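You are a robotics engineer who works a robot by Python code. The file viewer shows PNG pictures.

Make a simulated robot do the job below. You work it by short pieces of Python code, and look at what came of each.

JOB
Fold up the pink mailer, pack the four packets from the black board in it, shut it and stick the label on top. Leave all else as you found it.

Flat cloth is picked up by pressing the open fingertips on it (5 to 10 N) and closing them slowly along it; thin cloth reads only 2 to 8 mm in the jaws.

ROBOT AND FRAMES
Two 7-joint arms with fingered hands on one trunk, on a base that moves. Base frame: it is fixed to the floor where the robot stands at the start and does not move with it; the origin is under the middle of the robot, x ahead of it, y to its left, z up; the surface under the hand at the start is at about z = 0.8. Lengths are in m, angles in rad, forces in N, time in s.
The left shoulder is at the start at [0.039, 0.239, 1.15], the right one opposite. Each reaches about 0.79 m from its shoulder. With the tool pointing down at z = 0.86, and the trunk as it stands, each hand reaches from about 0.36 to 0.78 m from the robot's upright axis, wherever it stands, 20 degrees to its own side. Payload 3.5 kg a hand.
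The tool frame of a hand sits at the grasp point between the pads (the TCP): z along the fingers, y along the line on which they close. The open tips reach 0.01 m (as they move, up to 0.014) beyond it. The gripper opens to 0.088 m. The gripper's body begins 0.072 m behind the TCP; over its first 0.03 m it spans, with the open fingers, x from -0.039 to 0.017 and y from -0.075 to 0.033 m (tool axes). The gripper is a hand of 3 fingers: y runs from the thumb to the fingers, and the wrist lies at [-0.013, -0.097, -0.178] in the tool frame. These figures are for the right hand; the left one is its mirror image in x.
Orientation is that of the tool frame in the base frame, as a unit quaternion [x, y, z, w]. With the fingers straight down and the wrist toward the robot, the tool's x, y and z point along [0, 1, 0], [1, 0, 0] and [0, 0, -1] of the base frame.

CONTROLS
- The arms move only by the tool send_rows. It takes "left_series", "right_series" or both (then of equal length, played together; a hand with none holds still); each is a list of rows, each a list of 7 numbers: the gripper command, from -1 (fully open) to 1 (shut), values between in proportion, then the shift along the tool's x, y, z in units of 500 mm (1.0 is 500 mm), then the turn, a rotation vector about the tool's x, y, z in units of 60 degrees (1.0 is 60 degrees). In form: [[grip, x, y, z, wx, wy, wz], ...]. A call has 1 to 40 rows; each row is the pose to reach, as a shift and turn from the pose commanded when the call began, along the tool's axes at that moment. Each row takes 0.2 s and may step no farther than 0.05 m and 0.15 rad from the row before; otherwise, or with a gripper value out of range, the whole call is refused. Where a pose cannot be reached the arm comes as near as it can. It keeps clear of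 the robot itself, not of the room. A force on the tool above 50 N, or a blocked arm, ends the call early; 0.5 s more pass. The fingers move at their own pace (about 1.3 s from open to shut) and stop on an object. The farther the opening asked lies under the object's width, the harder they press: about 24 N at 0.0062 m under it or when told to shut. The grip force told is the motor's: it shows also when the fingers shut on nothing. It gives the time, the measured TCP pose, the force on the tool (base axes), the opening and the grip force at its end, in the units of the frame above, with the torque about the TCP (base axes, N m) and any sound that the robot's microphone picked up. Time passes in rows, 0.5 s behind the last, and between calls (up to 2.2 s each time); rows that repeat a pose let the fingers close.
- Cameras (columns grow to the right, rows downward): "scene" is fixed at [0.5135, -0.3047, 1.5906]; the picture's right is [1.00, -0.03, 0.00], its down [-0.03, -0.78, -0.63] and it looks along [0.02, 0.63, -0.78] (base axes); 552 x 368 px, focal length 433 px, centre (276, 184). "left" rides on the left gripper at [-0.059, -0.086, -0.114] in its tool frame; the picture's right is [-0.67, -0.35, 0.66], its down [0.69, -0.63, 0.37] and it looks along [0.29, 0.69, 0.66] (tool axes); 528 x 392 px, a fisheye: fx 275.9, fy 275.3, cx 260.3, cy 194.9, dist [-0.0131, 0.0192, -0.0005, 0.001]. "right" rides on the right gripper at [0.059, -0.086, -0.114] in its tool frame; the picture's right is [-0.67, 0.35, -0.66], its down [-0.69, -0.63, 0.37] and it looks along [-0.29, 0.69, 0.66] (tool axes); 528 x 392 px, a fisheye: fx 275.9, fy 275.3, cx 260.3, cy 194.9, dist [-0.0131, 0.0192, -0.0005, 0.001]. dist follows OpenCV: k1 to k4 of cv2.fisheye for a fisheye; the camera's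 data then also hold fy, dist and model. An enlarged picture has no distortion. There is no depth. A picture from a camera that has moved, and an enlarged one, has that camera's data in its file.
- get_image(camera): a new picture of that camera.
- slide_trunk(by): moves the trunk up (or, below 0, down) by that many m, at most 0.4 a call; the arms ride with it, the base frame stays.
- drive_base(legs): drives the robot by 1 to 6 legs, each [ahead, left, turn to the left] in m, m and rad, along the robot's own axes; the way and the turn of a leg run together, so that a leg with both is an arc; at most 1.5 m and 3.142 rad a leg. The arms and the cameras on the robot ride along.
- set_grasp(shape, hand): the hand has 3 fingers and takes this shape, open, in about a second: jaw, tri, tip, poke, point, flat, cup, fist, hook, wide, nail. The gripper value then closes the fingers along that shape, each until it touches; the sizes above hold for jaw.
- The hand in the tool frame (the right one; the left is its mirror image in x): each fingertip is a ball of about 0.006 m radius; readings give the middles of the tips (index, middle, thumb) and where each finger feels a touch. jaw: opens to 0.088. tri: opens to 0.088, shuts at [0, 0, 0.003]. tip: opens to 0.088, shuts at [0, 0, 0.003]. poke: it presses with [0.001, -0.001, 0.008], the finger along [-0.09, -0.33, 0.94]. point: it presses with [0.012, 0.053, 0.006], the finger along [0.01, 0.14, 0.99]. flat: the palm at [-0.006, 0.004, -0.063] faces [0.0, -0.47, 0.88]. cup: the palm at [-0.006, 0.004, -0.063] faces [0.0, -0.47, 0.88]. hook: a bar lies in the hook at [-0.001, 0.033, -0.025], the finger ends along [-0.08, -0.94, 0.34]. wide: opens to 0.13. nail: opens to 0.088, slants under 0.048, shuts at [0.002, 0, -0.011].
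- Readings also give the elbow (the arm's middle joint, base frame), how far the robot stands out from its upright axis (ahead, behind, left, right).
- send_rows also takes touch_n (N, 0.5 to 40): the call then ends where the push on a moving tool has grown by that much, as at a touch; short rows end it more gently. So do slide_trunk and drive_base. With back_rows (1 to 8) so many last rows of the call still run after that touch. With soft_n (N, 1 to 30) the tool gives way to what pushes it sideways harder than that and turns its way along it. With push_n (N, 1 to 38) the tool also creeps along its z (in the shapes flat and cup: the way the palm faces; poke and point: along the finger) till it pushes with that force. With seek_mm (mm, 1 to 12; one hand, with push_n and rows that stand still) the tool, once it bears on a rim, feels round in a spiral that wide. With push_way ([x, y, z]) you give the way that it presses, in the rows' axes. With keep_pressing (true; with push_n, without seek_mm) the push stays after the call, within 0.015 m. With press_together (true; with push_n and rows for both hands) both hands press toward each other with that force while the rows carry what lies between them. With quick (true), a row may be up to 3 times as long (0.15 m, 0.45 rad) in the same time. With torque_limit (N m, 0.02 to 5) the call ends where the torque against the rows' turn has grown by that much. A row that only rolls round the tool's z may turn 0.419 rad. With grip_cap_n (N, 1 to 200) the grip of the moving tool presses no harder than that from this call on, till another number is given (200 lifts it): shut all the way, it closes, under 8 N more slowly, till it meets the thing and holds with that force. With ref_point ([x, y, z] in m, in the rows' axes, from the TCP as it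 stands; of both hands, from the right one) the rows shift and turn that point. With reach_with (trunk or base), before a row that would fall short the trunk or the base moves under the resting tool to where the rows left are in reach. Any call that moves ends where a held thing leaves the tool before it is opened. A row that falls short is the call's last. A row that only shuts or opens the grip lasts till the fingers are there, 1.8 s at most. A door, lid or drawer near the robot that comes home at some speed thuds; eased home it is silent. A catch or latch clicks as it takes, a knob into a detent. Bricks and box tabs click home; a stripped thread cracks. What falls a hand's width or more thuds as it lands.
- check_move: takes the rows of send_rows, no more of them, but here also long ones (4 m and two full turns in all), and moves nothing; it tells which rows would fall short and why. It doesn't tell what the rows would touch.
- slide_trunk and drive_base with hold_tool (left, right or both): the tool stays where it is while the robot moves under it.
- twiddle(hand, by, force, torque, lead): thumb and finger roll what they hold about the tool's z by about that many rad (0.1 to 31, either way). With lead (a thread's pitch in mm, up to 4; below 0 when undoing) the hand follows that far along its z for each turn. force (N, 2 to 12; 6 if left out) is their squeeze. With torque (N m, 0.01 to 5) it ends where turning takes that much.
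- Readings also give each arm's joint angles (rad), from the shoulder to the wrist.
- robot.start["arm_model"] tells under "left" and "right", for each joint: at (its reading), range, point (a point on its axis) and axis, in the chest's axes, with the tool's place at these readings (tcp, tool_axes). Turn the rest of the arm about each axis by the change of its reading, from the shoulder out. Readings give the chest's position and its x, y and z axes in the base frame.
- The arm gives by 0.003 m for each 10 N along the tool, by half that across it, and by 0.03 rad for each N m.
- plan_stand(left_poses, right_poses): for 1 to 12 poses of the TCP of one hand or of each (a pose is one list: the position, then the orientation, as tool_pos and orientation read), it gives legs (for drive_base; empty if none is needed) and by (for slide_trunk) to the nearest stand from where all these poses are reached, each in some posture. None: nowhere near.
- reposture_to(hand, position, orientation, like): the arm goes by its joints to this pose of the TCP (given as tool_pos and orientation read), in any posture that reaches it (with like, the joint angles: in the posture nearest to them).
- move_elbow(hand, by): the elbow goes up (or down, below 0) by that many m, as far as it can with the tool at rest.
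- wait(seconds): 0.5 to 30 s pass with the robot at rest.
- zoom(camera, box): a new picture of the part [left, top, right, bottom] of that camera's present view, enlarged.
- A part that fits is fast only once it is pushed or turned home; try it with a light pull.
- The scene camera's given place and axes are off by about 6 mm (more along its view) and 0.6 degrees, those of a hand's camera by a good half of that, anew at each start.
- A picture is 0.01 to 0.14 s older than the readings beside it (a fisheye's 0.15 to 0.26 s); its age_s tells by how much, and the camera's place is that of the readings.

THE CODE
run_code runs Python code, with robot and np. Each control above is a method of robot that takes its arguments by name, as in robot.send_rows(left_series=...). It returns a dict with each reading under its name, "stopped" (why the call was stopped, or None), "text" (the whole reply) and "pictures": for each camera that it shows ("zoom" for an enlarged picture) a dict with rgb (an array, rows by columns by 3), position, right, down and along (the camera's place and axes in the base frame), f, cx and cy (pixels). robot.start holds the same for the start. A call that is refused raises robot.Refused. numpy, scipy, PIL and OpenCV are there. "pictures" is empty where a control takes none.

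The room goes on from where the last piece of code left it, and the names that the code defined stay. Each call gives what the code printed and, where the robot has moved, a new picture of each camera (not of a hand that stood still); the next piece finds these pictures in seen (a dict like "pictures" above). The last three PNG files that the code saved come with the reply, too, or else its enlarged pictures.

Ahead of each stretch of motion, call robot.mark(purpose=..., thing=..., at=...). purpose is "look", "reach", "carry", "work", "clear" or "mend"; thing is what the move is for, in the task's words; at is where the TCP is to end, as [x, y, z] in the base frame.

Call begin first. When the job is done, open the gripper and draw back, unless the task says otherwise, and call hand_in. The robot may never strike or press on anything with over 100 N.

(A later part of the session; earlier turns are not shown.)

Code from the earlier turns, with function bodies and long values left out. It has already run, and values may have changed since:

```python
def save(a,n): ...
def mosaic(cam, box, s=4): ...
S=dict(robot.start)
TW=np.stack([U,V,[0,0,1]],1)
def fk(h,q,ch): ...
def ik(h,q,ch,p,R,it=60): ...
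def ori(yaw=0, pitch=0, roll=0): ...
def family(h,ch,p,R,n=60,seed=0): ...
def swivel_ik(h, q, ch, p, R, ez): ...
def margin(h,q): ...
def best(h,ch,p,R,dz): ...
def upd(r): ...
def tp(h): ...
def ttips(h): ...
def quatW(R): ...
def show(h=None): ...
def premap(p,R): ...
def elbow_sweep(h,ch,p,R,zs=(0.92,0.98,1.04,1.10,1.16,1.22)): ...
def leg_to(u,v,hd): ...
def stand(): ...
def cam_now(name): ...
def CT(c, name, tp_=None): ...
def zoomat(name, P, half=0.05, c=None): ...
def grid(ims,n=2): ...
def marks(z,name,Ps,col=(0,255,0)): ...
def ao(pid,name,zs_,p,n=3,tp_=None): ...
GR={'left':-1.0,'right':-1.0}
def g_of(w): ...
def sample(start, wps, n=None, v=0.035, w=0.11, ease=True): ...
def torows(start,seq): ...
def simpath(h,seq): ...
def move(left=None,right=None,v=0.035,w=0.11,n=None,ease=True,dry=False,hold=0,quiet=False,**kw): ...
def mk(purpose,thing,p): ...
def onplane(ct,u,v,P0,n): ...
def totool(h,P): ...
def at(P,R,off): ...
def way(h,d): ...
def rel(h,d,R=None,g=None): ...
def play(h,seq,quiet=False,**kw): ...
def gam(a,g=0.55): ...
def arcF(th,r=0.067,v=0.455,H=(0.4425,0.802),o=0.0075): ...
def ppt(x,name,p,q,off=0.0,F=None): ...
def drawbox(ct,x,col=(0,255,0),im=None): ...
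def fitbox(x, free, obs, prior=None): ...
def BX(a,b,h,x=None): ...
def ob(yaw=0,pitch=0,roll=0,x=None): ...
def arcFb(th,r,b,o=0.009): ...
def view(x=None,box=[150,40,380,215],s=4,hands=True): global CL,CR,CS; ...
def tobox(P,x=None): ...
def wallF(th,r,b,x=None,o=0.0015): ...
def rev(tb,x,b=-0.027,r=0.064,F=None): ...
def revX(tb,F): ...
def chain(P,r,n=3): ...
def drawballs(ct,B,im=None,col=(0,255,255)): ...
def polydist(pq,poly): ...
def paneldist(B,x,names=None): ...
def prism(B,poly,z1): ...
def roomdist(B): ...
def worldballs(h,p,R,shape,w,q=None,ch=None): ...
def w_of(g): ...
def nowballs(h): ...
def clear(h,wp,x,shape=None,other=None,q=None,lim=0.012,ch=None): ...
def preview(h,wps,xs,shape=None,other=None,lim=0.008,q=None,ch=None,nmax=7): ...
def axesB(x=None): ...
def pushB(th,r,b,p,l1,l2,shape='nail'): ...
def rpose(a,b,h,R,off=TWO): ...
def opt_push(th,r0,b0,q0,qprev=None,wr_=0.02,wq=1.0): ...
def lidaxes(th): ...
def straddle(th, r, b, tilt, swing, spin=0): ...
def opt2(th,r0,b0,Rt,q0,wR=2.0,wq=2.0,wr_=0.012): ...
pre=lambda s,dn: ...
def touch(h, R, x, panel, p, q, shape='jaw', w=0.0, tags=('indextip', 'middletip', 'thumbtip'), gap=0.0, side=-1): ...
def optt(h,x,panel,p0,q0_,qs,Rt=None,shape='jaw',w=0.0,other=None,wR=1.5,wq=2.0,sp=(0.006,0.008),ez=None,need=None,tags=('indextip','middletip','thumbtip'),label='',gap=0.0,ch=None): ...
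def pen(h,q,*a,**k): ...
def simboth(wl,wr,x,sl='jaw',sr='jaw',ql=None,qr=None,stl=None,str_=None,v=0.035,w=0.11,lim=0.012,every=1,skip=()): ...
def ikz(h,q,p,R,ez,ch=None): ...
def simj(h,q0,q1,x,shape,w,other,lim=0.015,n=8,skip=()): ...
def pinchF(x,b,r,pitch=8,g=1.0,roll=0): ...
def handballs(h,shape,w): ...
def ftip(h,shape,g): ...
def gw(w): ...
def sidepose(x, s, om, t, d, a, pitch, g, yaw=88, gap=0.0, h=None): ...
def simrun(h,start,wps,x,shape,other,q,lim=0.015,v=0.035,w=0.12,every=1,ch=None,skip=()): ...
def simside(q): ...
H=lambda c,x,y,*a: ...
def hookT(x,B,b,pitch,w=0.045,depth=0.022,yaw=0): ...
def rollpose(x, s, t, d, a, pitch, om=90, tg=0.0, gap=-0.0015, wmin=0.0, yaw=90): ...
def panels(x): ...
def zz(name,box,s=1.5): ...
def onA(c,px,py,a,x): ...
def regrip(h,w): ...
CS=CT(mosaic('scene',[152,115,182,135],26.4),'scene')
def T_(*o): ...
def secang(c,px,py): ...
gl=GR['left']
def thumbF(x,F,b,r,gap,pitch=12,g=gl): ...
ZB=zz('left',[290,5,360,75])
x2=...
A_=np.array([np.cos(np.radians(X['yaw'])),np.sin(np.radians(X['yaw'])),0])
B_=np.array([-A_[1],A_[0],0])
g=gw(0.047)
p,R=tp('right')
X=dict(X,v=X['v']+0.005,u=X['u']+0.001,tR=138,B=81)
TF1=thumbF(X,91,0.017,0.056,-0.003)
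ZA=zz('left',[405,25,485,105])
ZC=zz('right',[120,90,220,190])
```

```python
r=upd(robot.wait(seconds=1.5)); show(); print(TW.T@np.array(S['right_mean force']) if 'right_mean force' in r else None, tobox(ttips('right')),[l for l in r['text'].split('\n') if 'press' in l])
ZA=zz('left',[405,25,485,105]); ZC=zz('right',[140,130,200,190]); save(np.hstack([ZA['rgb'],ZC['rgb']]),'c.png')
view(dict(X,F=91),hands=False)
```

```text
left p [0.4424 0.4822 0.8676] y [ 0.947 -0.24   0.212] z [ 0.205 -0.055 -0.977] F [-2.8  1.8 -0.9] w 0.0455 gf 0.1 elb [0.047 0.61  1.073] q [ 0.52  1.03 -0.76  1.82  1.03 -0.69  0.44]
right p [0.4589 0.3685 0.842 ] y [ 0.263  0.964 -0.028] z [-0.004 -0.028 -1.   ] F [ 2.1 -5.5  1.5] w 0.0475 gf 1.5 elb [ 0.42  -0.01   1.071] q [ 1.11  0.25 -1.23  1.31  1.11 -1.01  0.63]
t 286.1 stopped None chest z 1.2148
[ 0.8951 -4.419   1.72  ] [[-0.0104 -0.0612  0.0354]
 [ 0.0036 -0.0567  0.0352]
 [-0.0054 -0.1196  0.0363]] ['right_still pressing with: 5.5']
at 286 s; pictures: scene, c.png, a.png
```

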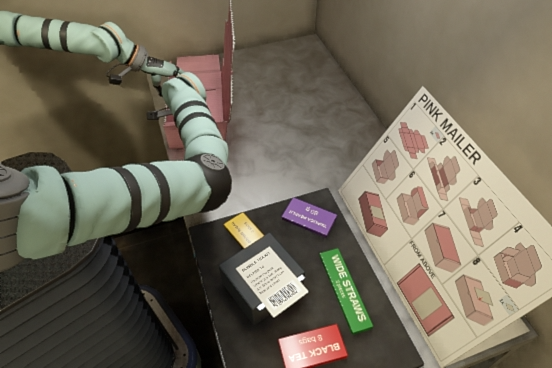

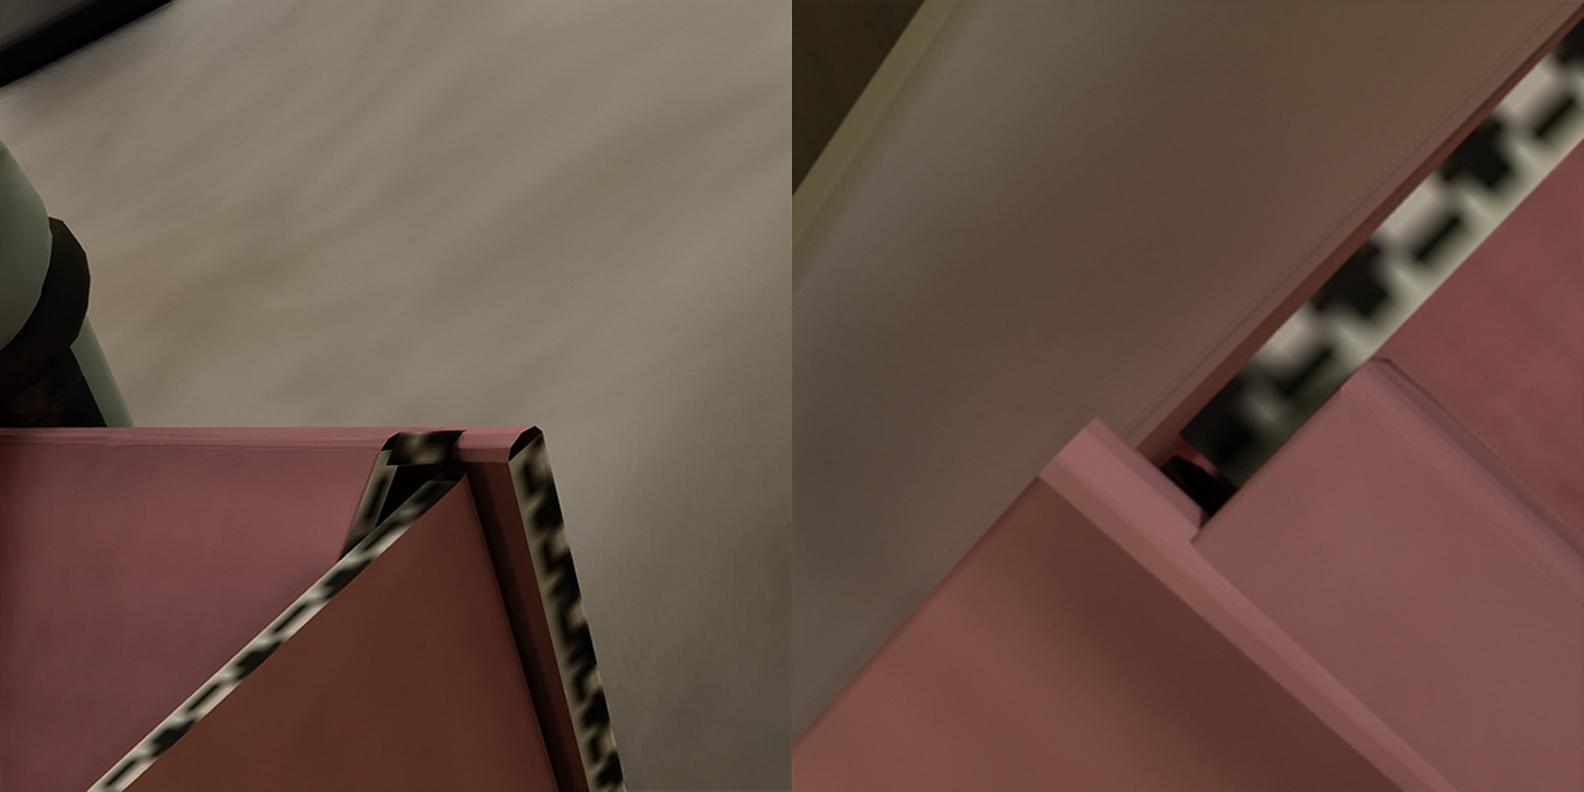

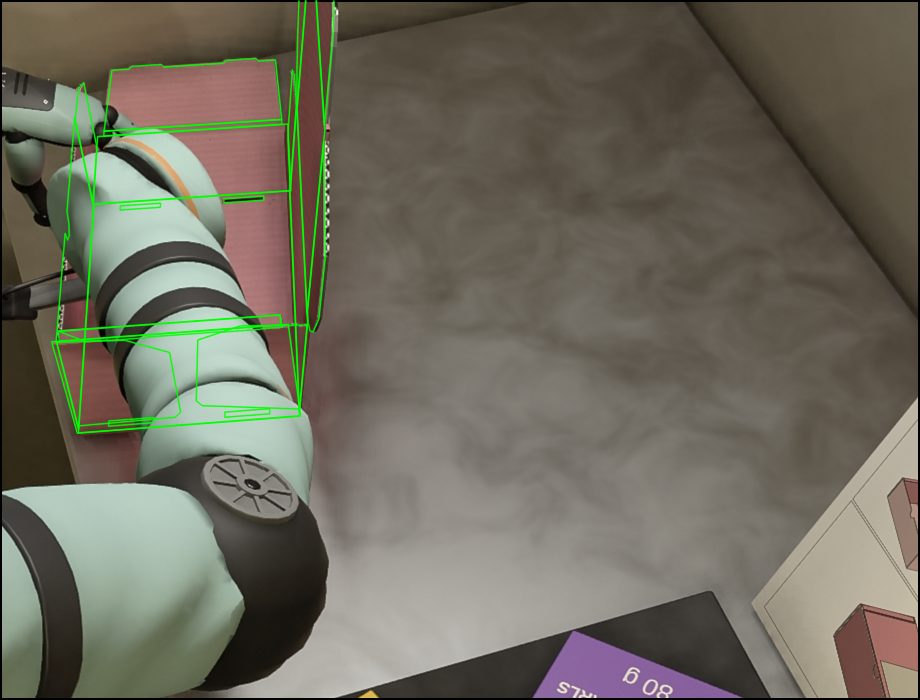

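```python
X=dict(X,F=91,B=80,lid=0,tuck=0)
OHR=worldballs('right',*tp('right'),'wide',w_of(GR['right']),np.array(S['right_joint angles']))
HK=[hookT(dict(X,lid=l_,tuck=t_),B,-0.004,14,0.046,0.024) for B,l_,t_ in [(80,0,0),(85,5,1),(90,7,2)]]
h0=HK[0][0]; pl,Rl=tp('left')
wl=[(pl-A_*0.008+[0,0,0.004],Rl,gl),(pl-A_*0.012+[0,0,0.05],Rl,gl),(h0[0]-A_*0.075+[0,0,0.02],h0[1],h0[2]),(h0[0]-A_*0.035+[0,0,0.052],h0[1],h0[2]),(h0[0]+A_*0.013+[0,0,0.05],h0[1],h0[2]),(h0[0]+A_*0.012,h0[1],h0[2])]
q=simrun('left',(pl,Rl,gl),wl,X,'jaw',OHR,np.array(S['left_joint angles']),lim=0.025,v=0.028)
mk('mend','lid of the pink mailer, to stand the back wall up',h0[0])
move(left=wl,v=0.028); show('right')
view(X)
ZA=zz('left',[400,200,528,392]); ZC=zz('right',[120,100,220,200]); save(np.hstack([ZA['rgb'],ZC['rgb']]),'c.png')
```

```text
0.0 [ 0.5  1.1 -0.7  1.9  1.  -0.7  0.4] [0.04 0.62 1.08] [(8, 'thumbtip', 'F'), (11, 'thumb', 'F')]
0.0 [ 0.5  1.1 -0.7  1.9  1.1 -0.7  0.5] [0.04 0.62 1.1 ] [(17, 'thumbtip', 'F')]
0.0 [ 0.6  1.1 -0.7  2.   1.1 -0.8  0.5] [0.04 0.63 1.11] []
0.0 [ 0.6  1.1 -0.7  2.   1.2 -0.9  0.6] [0.06 0.63 1.12] []
0.0 [ 0.7  1.1 -0.7  2.   1.2 -0.9  0.6] [0.07 0.63 1.12] []
0.0 [ 0.8  1.1 -0.7  2.   1.3 -1.   0.7] [0.09 0.63 1.13] []
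0.0 [ 0.8  1.1 -0.7  1.9  1.3 -1.   0.7] [0.1  0.63 1.14] []
0.0 [ 0.9  1.1 -0.7  1.9  1.3 -1.1  0.7] [0.12 0.62 1.15] []
0.0 [ 1.   1.1 -0.7  1.9  1.4 -1.1  0.7] [0.13 0.62 1.16] []
0.0 [ 1.1  1.  -0.7  1.8  1.4 -1.2  0.7] [0.15 0.61 1.17] []
0.0 [ 1.1  1.  -0.7  1.7  1.5 -1.2  0.7] [0.18 0.6  1.18] []
0.0 [ 1.2  0.9 -0.8  1.6  1.4 -1.2  0.7] [0.2  0.59 1.18] [(22, 'indextip', 'tuck'), (22, 'middletip', 'tuck')]
0.0 [ 1.2  0.8 -0.8  1.5  1.4 -1.2  0.6] [0.21 0.57 1.17] [(22, 'indextip', 'tuck'), (22, 'middletip', 'tuck')]
0.0 [ 1.2  0.8 -0.8  1.5  1.4 -1.1  0.6] [0.21 0.57 1.15] [(14, 'index', 'tuck'), (14, 'middle', 'tuck'), (15, 'indextip', 'tuck'), (15, 'middletip', 'tuck')]
0.0 [ 1.1  0.8 -0.8  1.5  1.3 -1.1  0.6] [0.2  0.57 1.15] [(11, 'index', 'tuck'), (11, 'middle', 'tuck'), (17, 'indextip', 'tuck'), (17, 'middletip', 'tuck')]
15 rows
left p [0.5979 0.4168 1.0532] y [ 0.942 -0.232  0.245] z [ 0.238 -0.056 -0.97 ] F [-0.2  0.6 -0.4] w 0.045 gf 0.0 elb [0.203 0.57  1.148] q [ 1.14  0.8  -0.8   1.54  1.32 -1.1   0.62]
t 290.2 stopped None chest z 1.2146
   ['right_still pressing with: 5.5', 'right_touch: [[0.0045, 0.0217, 0.0053], -, [0.0002, -0.0291, 0.002]]', "left joints allow a turn about the tool's z of: [1.396, -2.269]"]
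right p [0.4583 0.3681 0.8417] y [ 0.265  0.964 -0.028] z [-0.006 -0.027 -1.   ] F [-1.7 -6.5  1.3] w 0.0475 gf 2.3 elb [ 0.419 -0.005  1.072] q [ 1.11  0.24 -1.23  1.3   1.11 -1.01  0.63]
t 290.2 stopped None chest z 1.2146
at 290 s; pictures: scene, left, a.png, b.png, c.png
```

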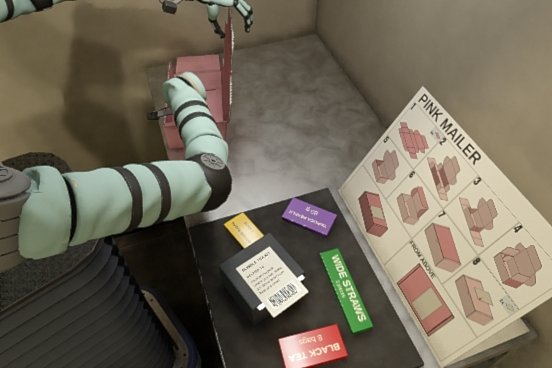

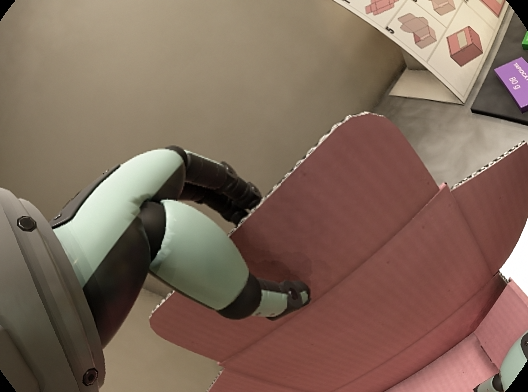

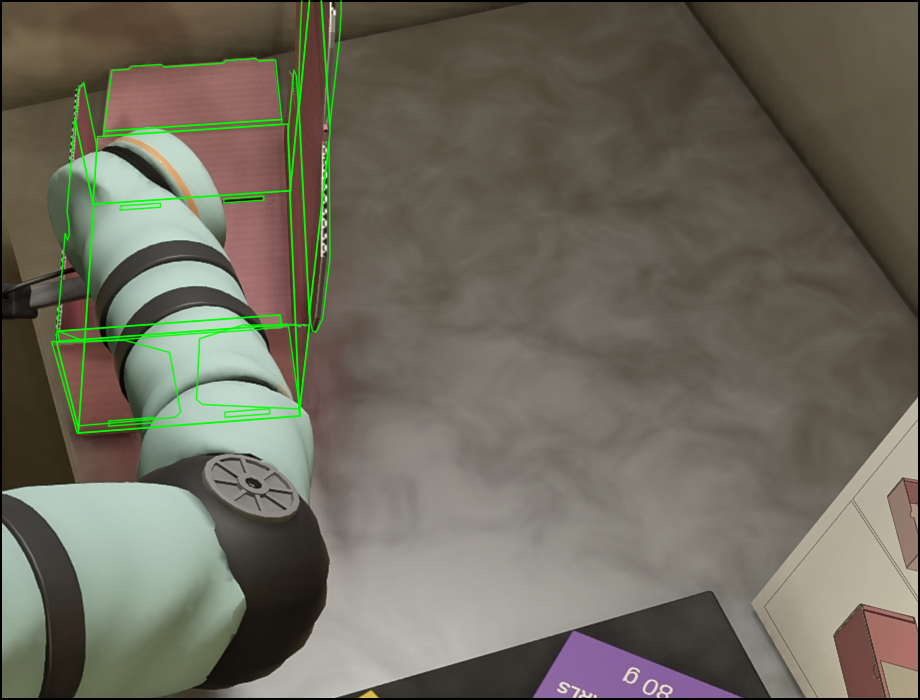

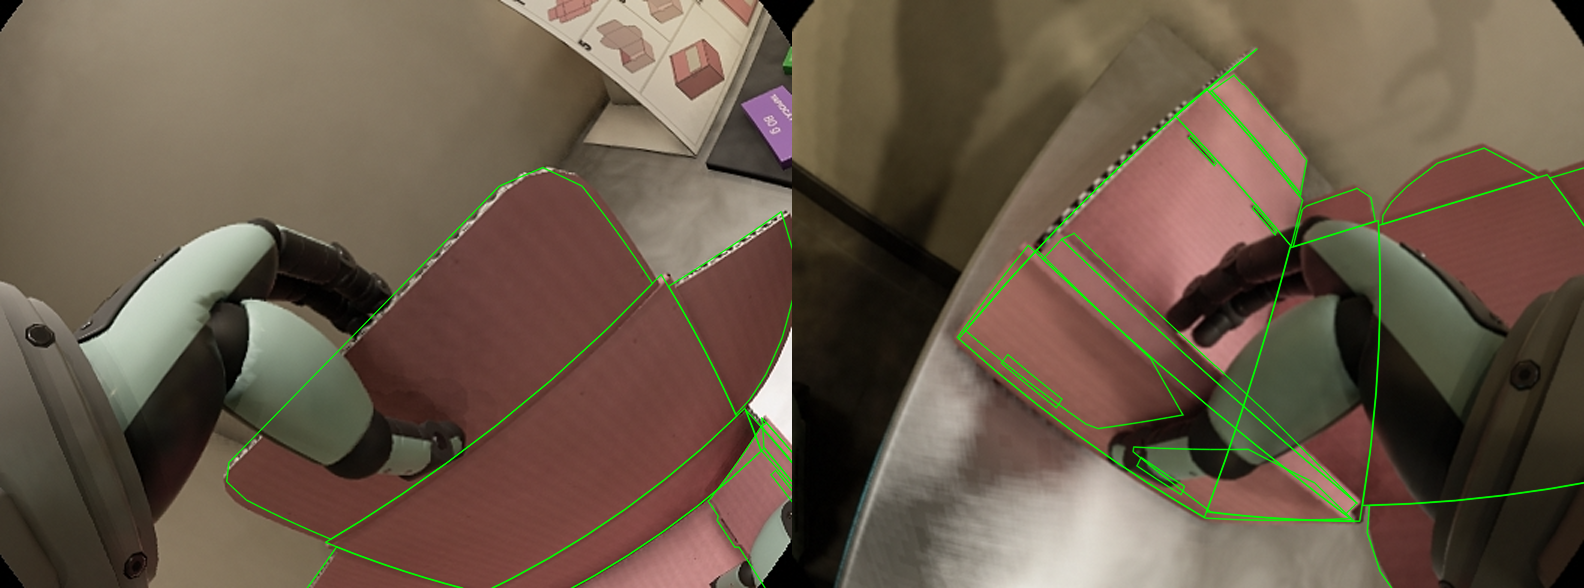

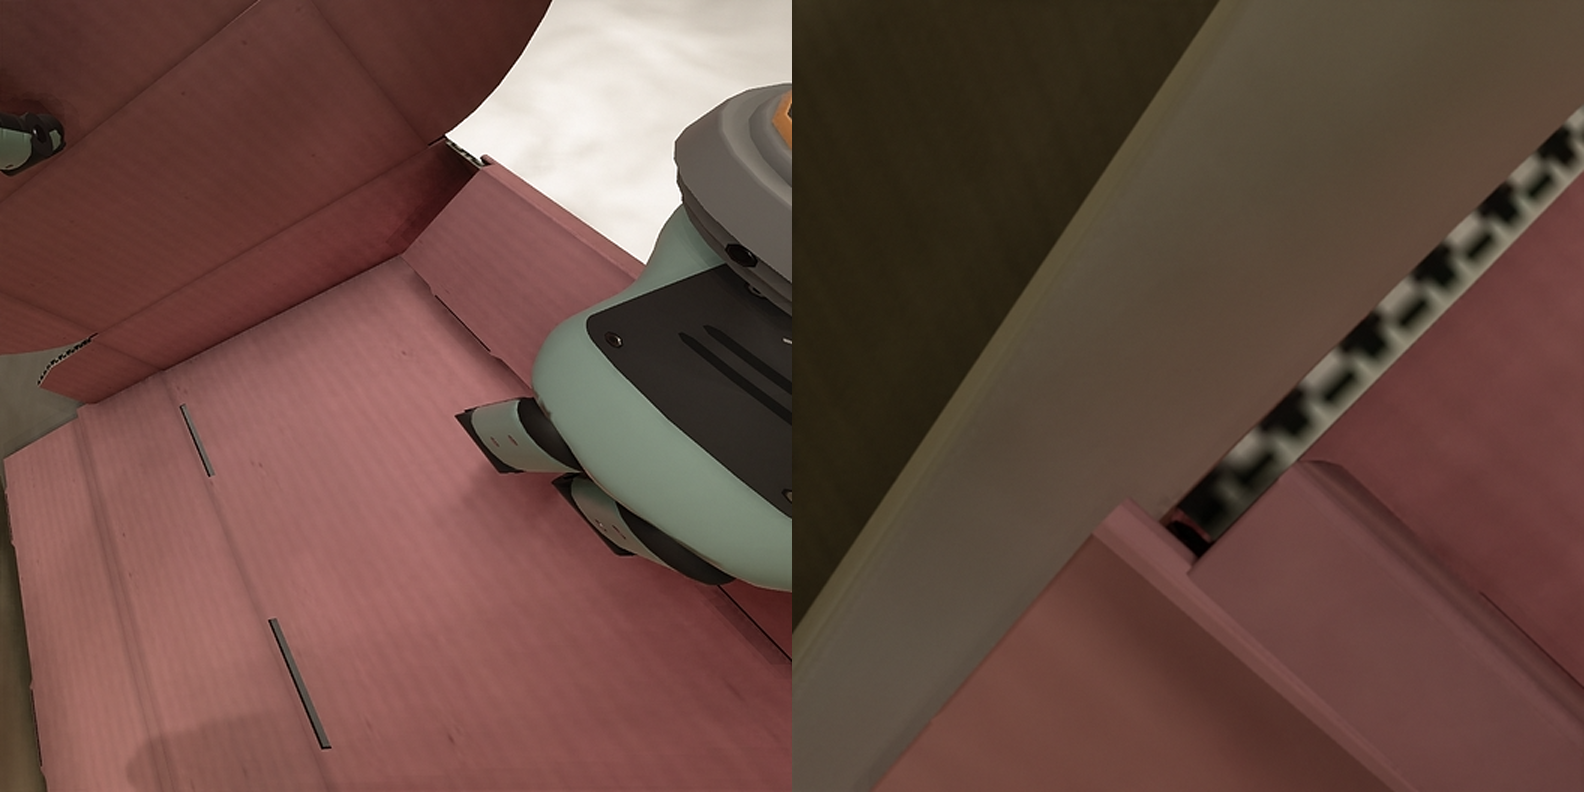

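```python
mk('work','back wall of the pink mailer',HK[-1][0][0])
move(left=[k[0] for k in HK],v=0.014,w=0.08,hold=2); show('right')
view(HK[-1][1])
ZA=zz('left',[430,200,510,280]); ZC=zz('right',[345,310,405,370]); save(np.hstack([ZA['rgb'],ZC['rgb']]),'c.png')
```

```text
8 rows
left p [0.5086 0.4397 1.0594] y [ 0.941 -0.238  0.24 ] z [ 0.231 -0.065 -0.971] F [ 0.1 -0.3 -0.4] w 0.0452 gf 0.0 elb [0.128 0.622 1.158] q [ 0.97  1.07 -0.73  1.92  1.36 -1.11  0.73]
t 292.5 stopped None chest z 1.2146
   ['left_mean force: [0.63, -0.08, 0.33]', 'left_touch: [-, [0.0089, 0.024, 0.0039], -]', 'right_mean force: [0.68, -5.39, 1.2]', 'right_still pressing with: 5.5', 'right_touch: [[0.004, 0.0219, 0.006], -, [0.0003, -0.0286, 0.0018]]', "left joints allow a turn about the tool's z of: [2.269, -1.396]"]
right p [0.4581 0.3679 0.8421] y [ 0.263  0.964 -0.028] z [-0.006 -0.027 -1.   ] F [-1.2 -5.5  0.8] w 0.0475 gf 1.9 elb [ 0.42  -0.008  1.073] q [ 1.11  0.24 -1.23  1.3   1.11 -1.01  0.63]
t 292.5 stopped None chest z 1.2146
at 293 s; pictures: scene, left, a.png, b.png, c.png
```

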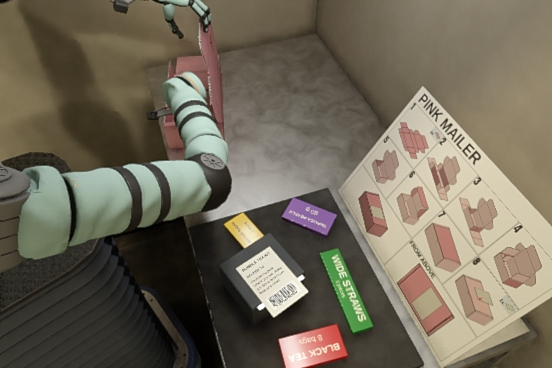

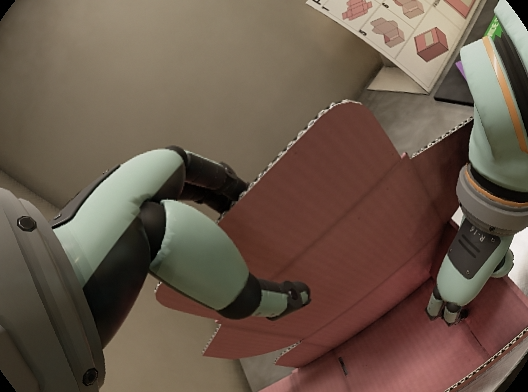

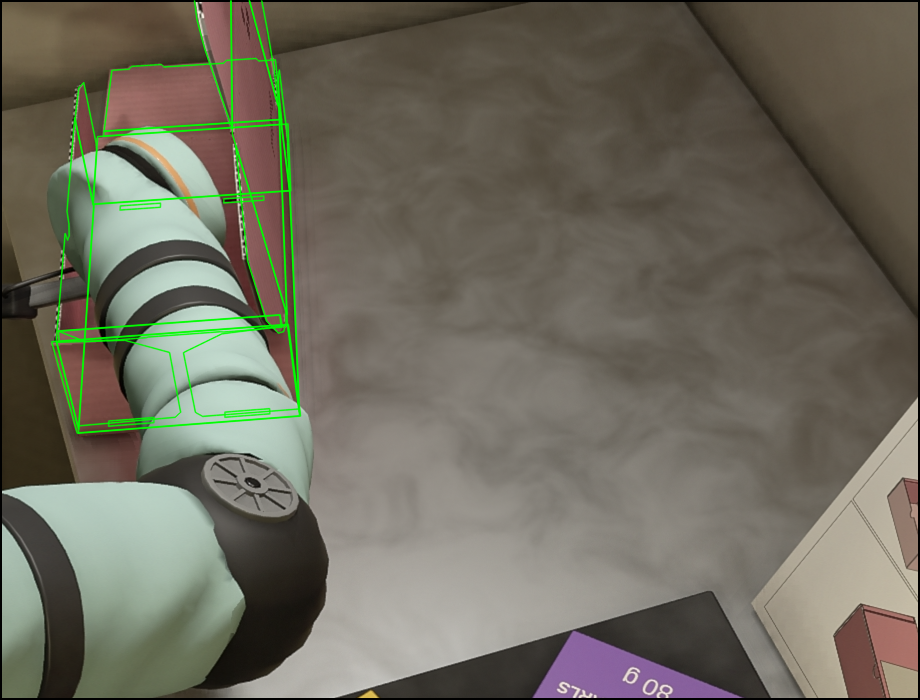

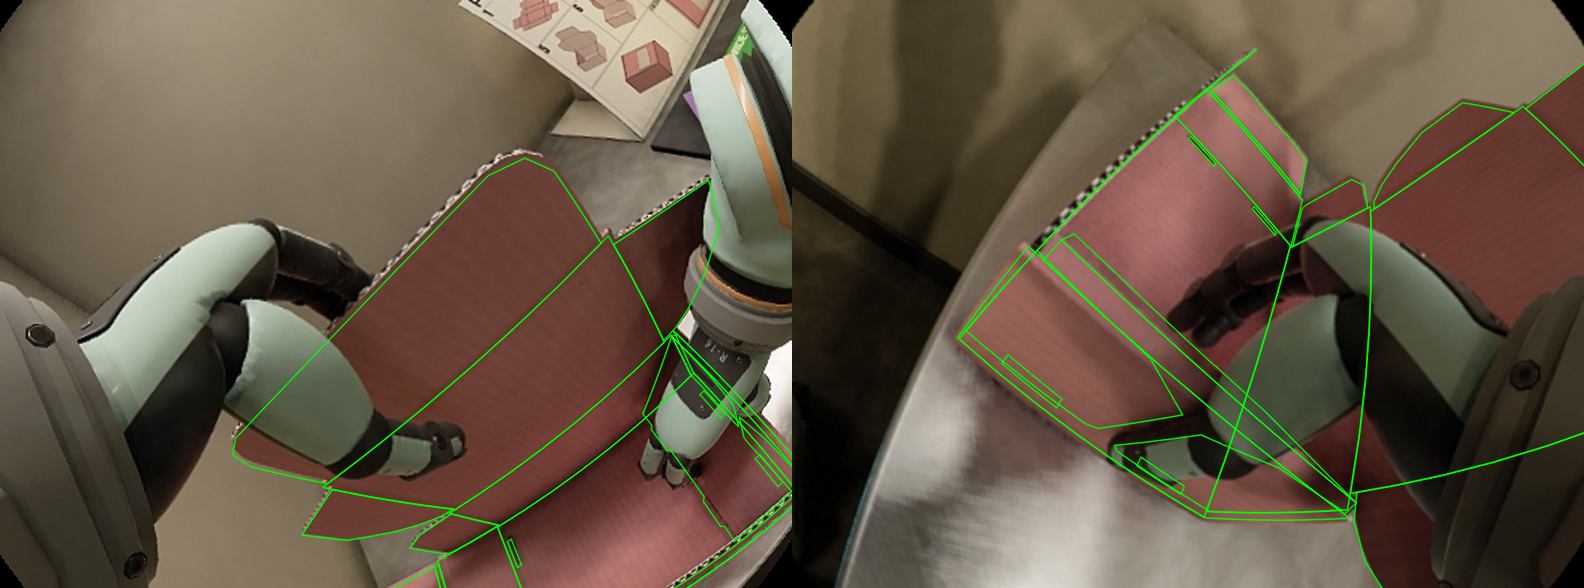

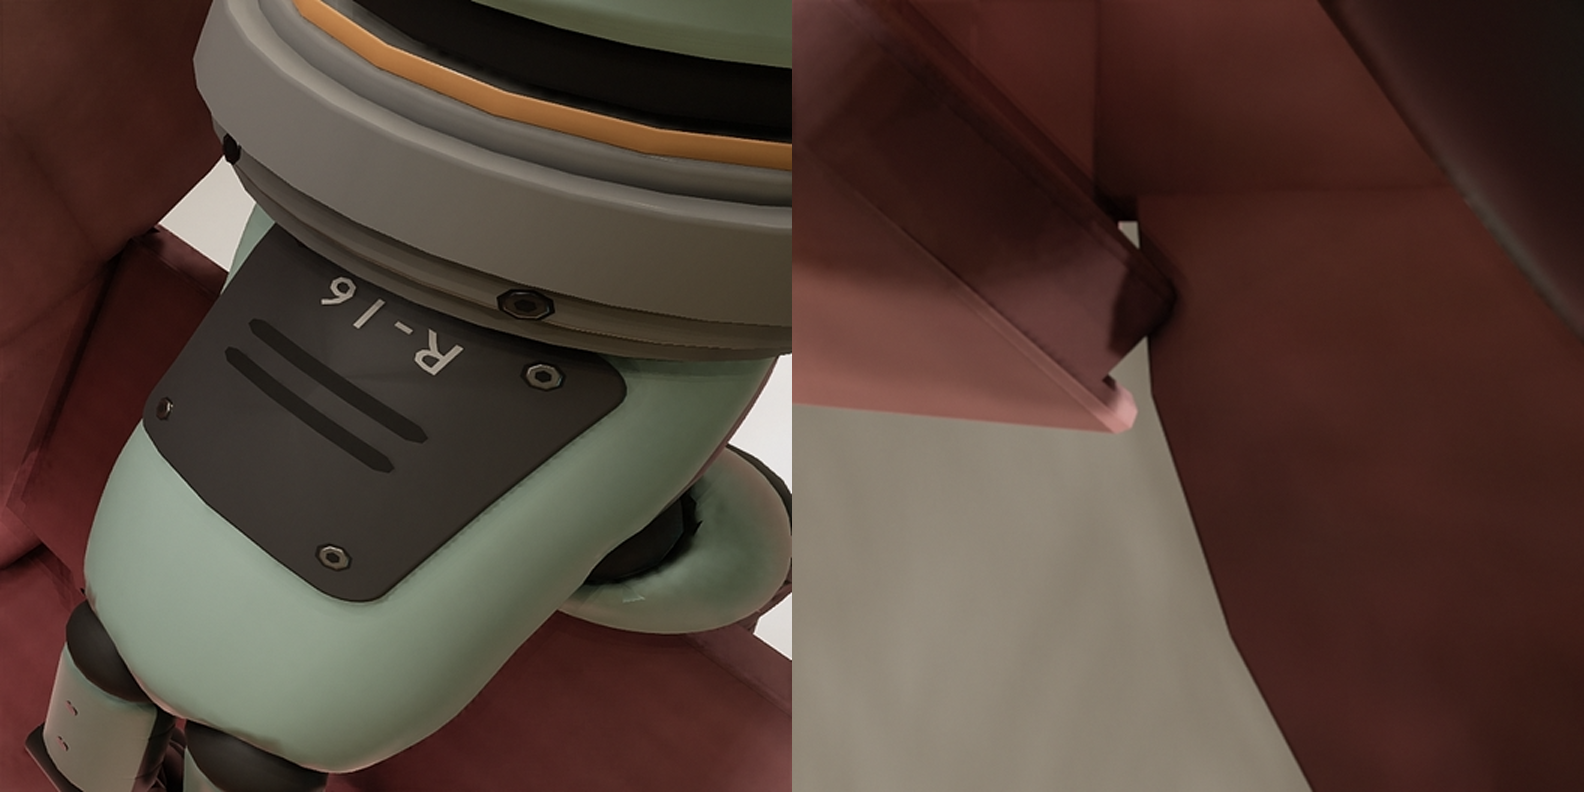

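```python
X=dict(HK[-1][1])
p,R=tp('right'); mk('work','right inner wall of the pink mailer',p-B_*0.02)
seq=[(p-B_*0.0075*f,R,gw(0.047-0.021*f)) for f in (0.2,0.4,0.6,0.8,1,1,1)]
r=play('right',seq); print(TW.T@np.array(S['right_mean force']),tobox(ttips('right')))
ZA=zz('left',[410,200,528,392]); ZC=zz('right',[110,100,290,280]); save(np.hstack([ZA['rgb'],ZC['rgb']]),'c.png')
```

```text
right p [0.4575 0.3591 0.8417] y [ 0.265  0.964 -0.028] z [-0.004 -0.028 -1.   ] F [ -2.2 -15.9   2.1] w 0.0271 gf 17.6 elb [ 0.419 -0.017  1.071] q [ 1.1   0.27 -1.23  1.34  1.1  -1.02  0.65]
t 294.4 stopped None chest z 1.2157
   touch [[0.0048, 0.0044, 0.0028], None, [-0.0022, -0.0169, 0.0019]] []
[ -1.5699 -10.3589   1.35  ] [[-0.0091 -0.088   0.0386]
 [ 0.0044 -0.0784  0.0369]
 [-0.0038 -0.1174  0.0371]]
at 295 s; pictures: scene, right, c.png
```

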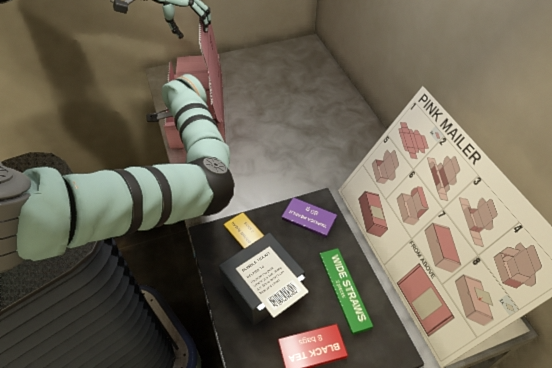

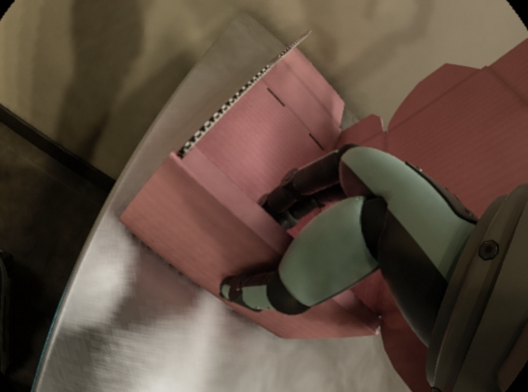

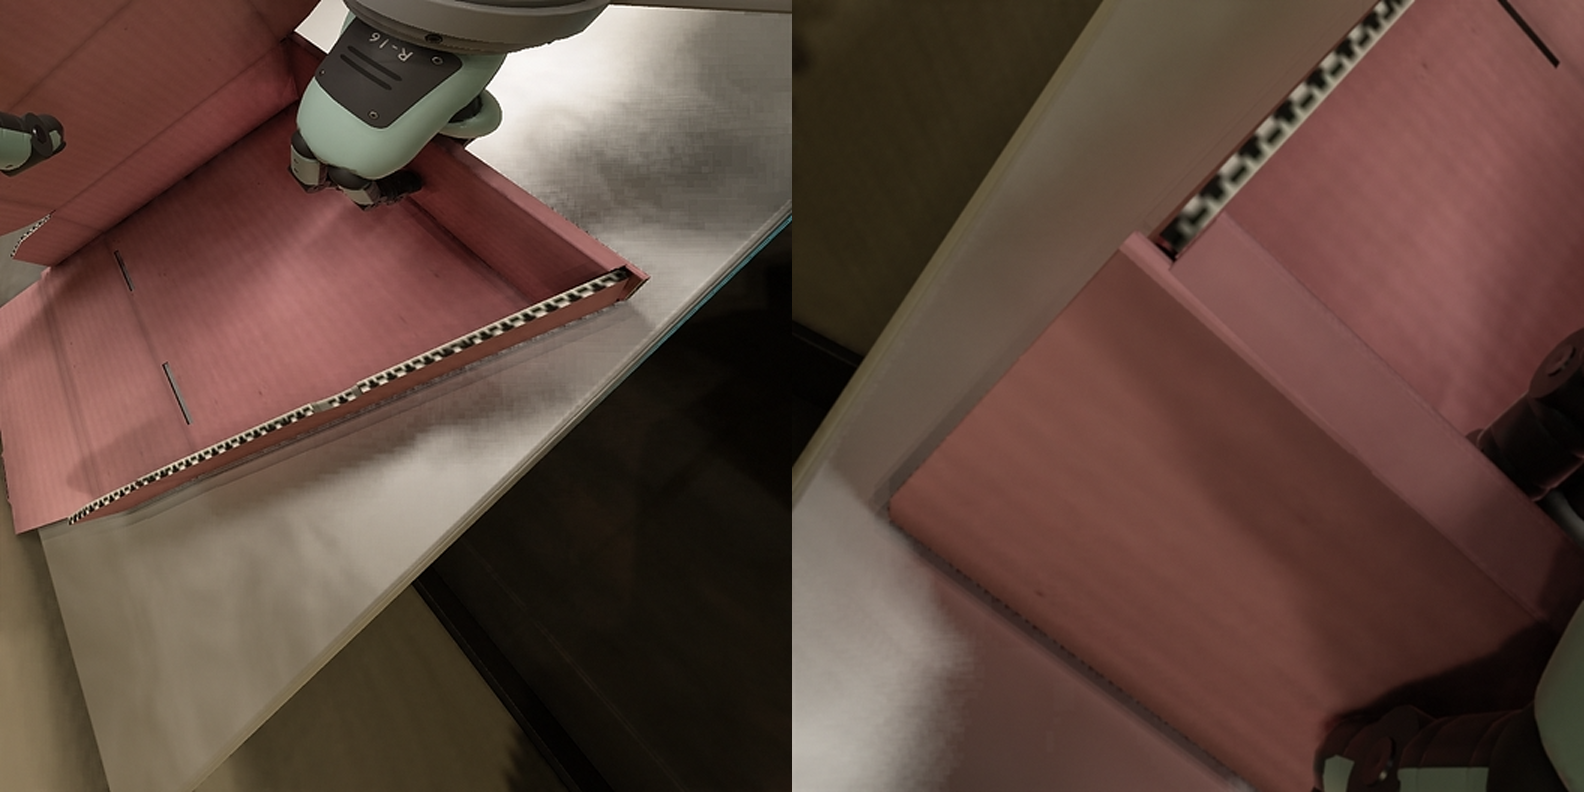

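```python
p,R=tp('right'); print(tobox(p))
seq=[(p-B_*0.005,R,gw(0.024)),(p-B_*0.009,R,gw(0.018)),(p-B_*0.012,R,gw(0.01)),(p-B_*0.0135,R,1.0),(p-B_*0.0135,R,1.0),(p-B_*0.0135,R,1.0)]
r=play('right',seq); print(TW.T@np.array(S['right_mean force']),tobox(ttips('right')),[l for l in r['text'].split('\n') if not l.startswith(('left','right','chest','robot','stands','trunk','time'))])
ZA=zz('left',[430,230,528,350]); ZC=zz('right',[110,100,290,280]); save(np.hstack([ZA['rgb'],ZC['rgb']]),'c.png')
```

```text
[-0.005  -0.0966  0.0385]
right p [0.4529 0.3477 0.8426] y [ 0.267  0.963 -0.028] z [-0.006 -0.027 -1.   ] F [-0.6 -5.3  0.6] w 0.0105 gf 24.2 elb [ 0.427 -0.032  1.064] q [ 1.08  0.31 -1.23  1.41  1.09 -1.04  0.68]
t 296.9 stopped None chest z 1.2154
   touch [[0.004, 0.0035, 0.0018], [-0.0108, 0.0034, -0.0002], [-0.0016, -0.0062, 0.0007]] []
[-0.9063 -6.58    0.92  ] [[-0.01   -0.1022  0.0376]
 [ 0.0032 -0.1007  0.039 ]
 [-0.0062 -0.1184  0.0395]] []
at 297 s; pictures: scene, right, c.png
```

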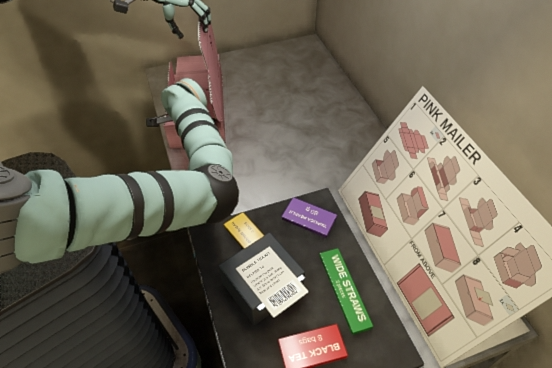

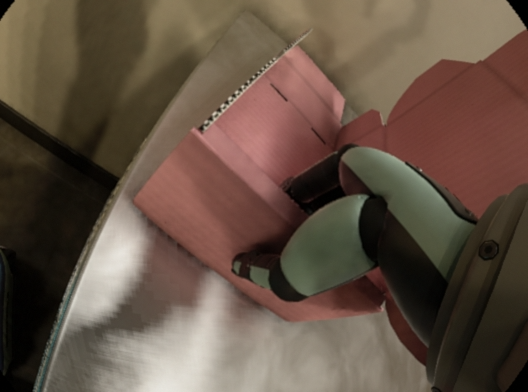

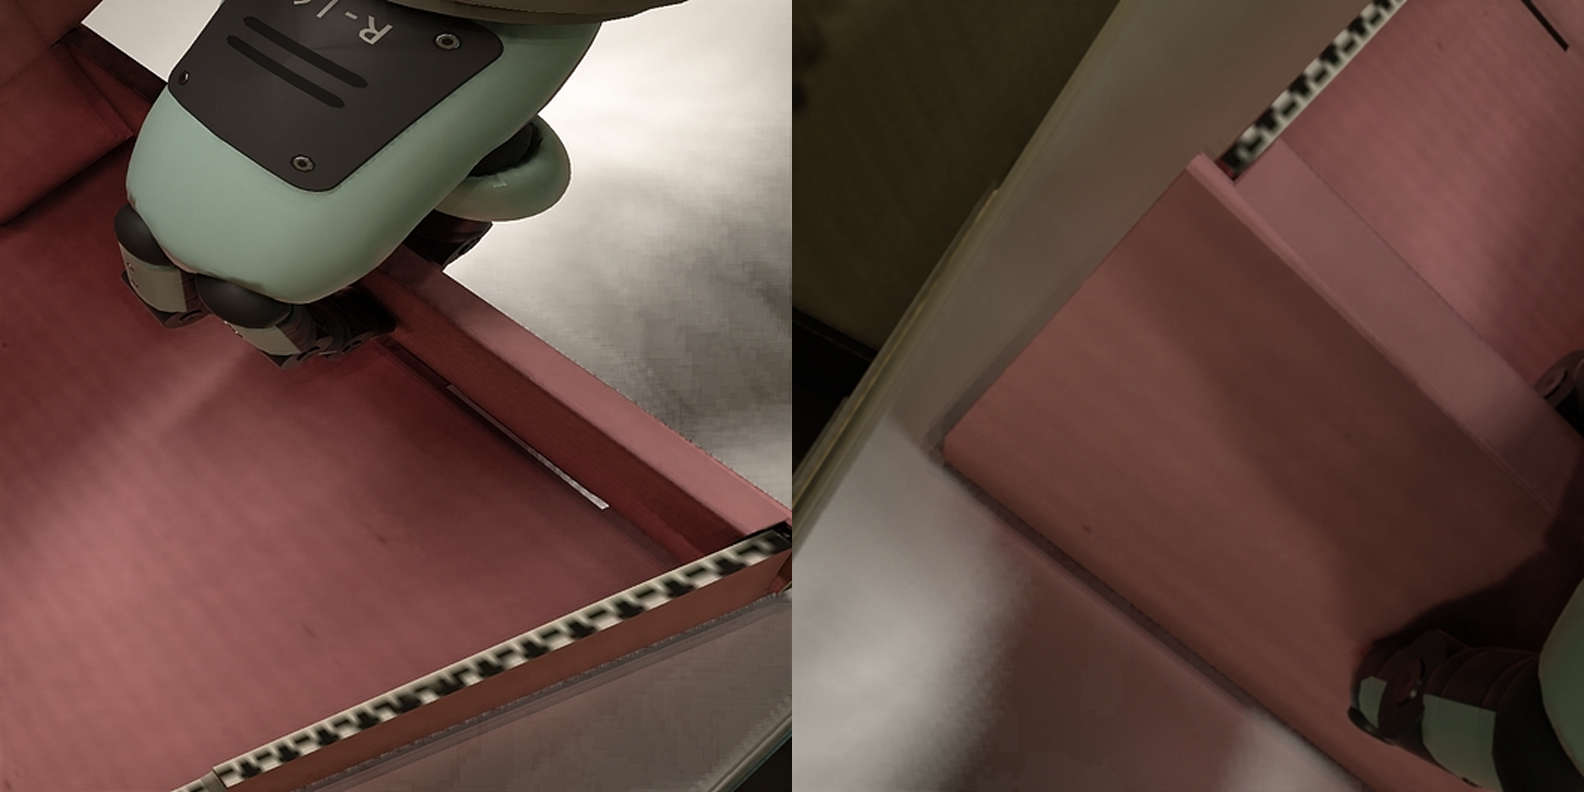

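```python
def other(r): return [l for l in r['text'].split('\n') if not l.startswith(('left','right','chest','robot','stands','trunk','time'))]
p,R=tp('right')
r=play('right',[(p-B_*0.001,R,1.0)]*5,push_n=24); print(TW.T@np.array(S['right_mean force']),tobox(ttips('right')),other(r),[k for k in r if 'sound' in k])
ZA=zz('left',[430,230,528,350]); ZC=zz('right',[150,100,250,200]); save(np.hstack([ZA['rgb'],ZC['rgb']]),'c.png')
```

```text
right p [0.4533 0.347  0.8366] y [ 0.265  0.964 -0.022] z [-0.006 -0.021 -1.   ] F [-0.7 -8.8 23. ] w 0.0124 gf 23.7 elb [ 0.425 -0.03   1.064] q [ 1.07  0.3  -1.24  1.39  1.07 -1.02  0.66]
t 298.4 stopped None chest z 1.2155
   touch [[0.0013, 0.0023, 0.0009], [-0.0083, 0.0044, 0.0005], [-0.0024, -0.0065, 0.0008]] []
[ 0.3433 -6.29   19.65  ] [[-0.0072 -0.1032  0.0316]
 [ 0.0038 -0.1013  0.033 ]
 [-0.0042 -0.1186  0.0326]] [] []
at 298 s; pictures: scene, right, c.png
```

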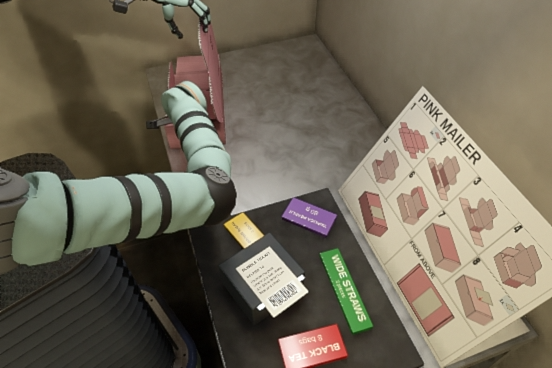

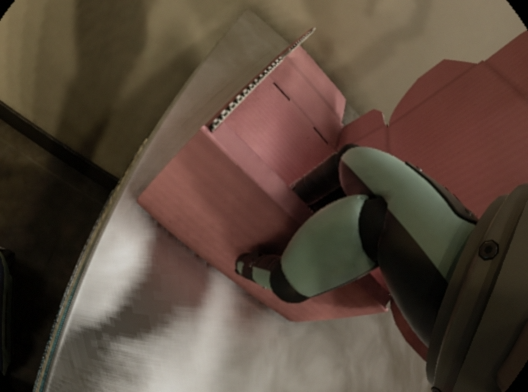

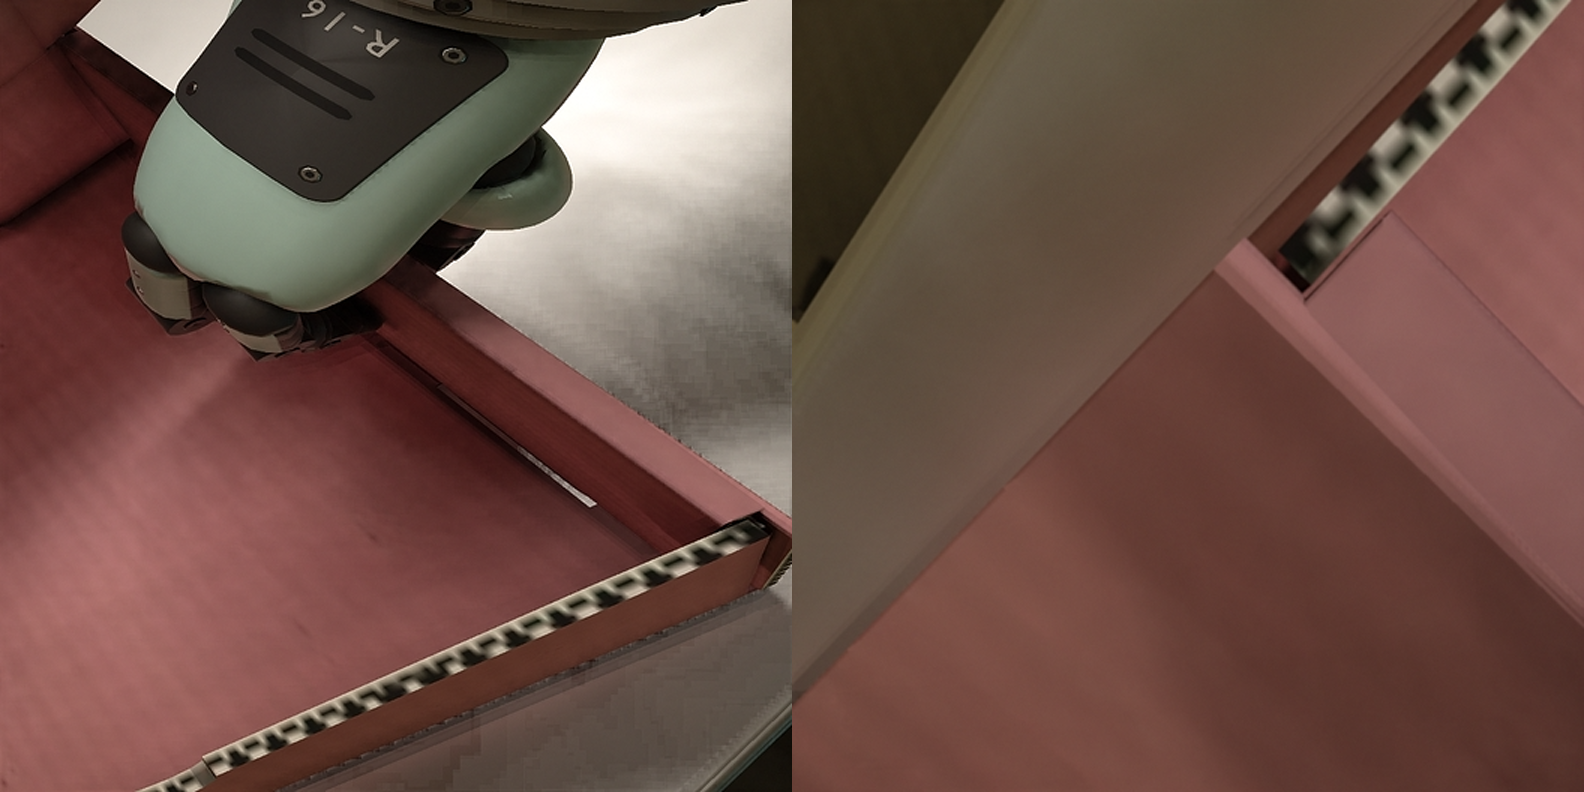

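```python
print(r['text'])
ZA=zz('left',[478,280,528,340]); ZC=zz('right',[185,105,235,155]); save(np.hstack([ZA['rgb'],ZC['rgb']]),'a.png')
CS=CT(mosaic('scene',[155,112,185,132],26.4),'scene'); ZB=zz('right',[360,280,410,330]); save(np.hstack([np.vstack([CS['rgb'],np.zeros((264,792,3),np.uint8)]),ZB['rgb']]),'b.png')
```

```text
time: 298.4
left_tool_pos: [0.3478, 0.5723, 1.0594]
left_orientation: [0.679, 0.725, 0.086, 0.084]
left_force: [0.7, -0.1, 0.0]
left_mean force: [0.83, 0.48, 0.07]
left_moment: [-0.01, -0.01, 0.0]
left_grip_width: 0.046
left_gripper_force: 0.1
left_shape: jaw
left_fingertips: [[-0.0049, 0.0296, 0.0035], [0.0095, 0.029, 0.0033], [0.0005, -0.0287, 0.002]]
left_touch: [[-0.0051, 0.024, 0.0032], -, -]
left_joint angles: [0.969, 1.066, -0.728, 1.909, 1.365, -1.107, 0.73]
left_elbow: [-0.0701, 0.6315, 1.1559]
right_tool_pos: [0.3247, 0.4695, 0.8366]
right_orientation: [-0.022, 1.0, -0.011, 0.0]
right_force: [2.0, -8.6, 23.0]
right_mean force: [2.26, -5.88, 19.65]
right_moment: [-0.08, 0.03, -0.03]
right_grip_width: 0.0124
right_gripper_force: 23.7
right_shape: wide
right_fingertips: [[0.0012, 0.0062, 0.0017], [-0.0097, 0.0083, 0.0002], [-0.0022, -0.0092, 0.001]]
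right_touch: [[0.0013, 0.0023, 0.0009], [-0.0083, 0.0044, 0.0005], [-0.0024, -0.0065, 0.0008]]
right_joint angles: [1.066, 0.302, -1.236, 1.393, 1.073, -1.019, 0.665]
right_elbow: [0.4135, 0.1025, 1.0645]
right joints allow a turn about the tool's z of: [1.396, -1.222]
trunk travel left (down, up): [-0.29, 0.164]
robot x, y, heading: [0.013, 0.1194, 0.651]
stands out: [0.591, 0.264, 0.53, 0.32]
chest position: [0.009, 0.1111, 1.2155]
chest axes: [[0.7913, 0.6072, -0.0724], [-0.6087, 0.7934, 0.0007], [0.0579, 0.0435, 0.9974]]
at 298 s; pictures: a.png, b.png
```

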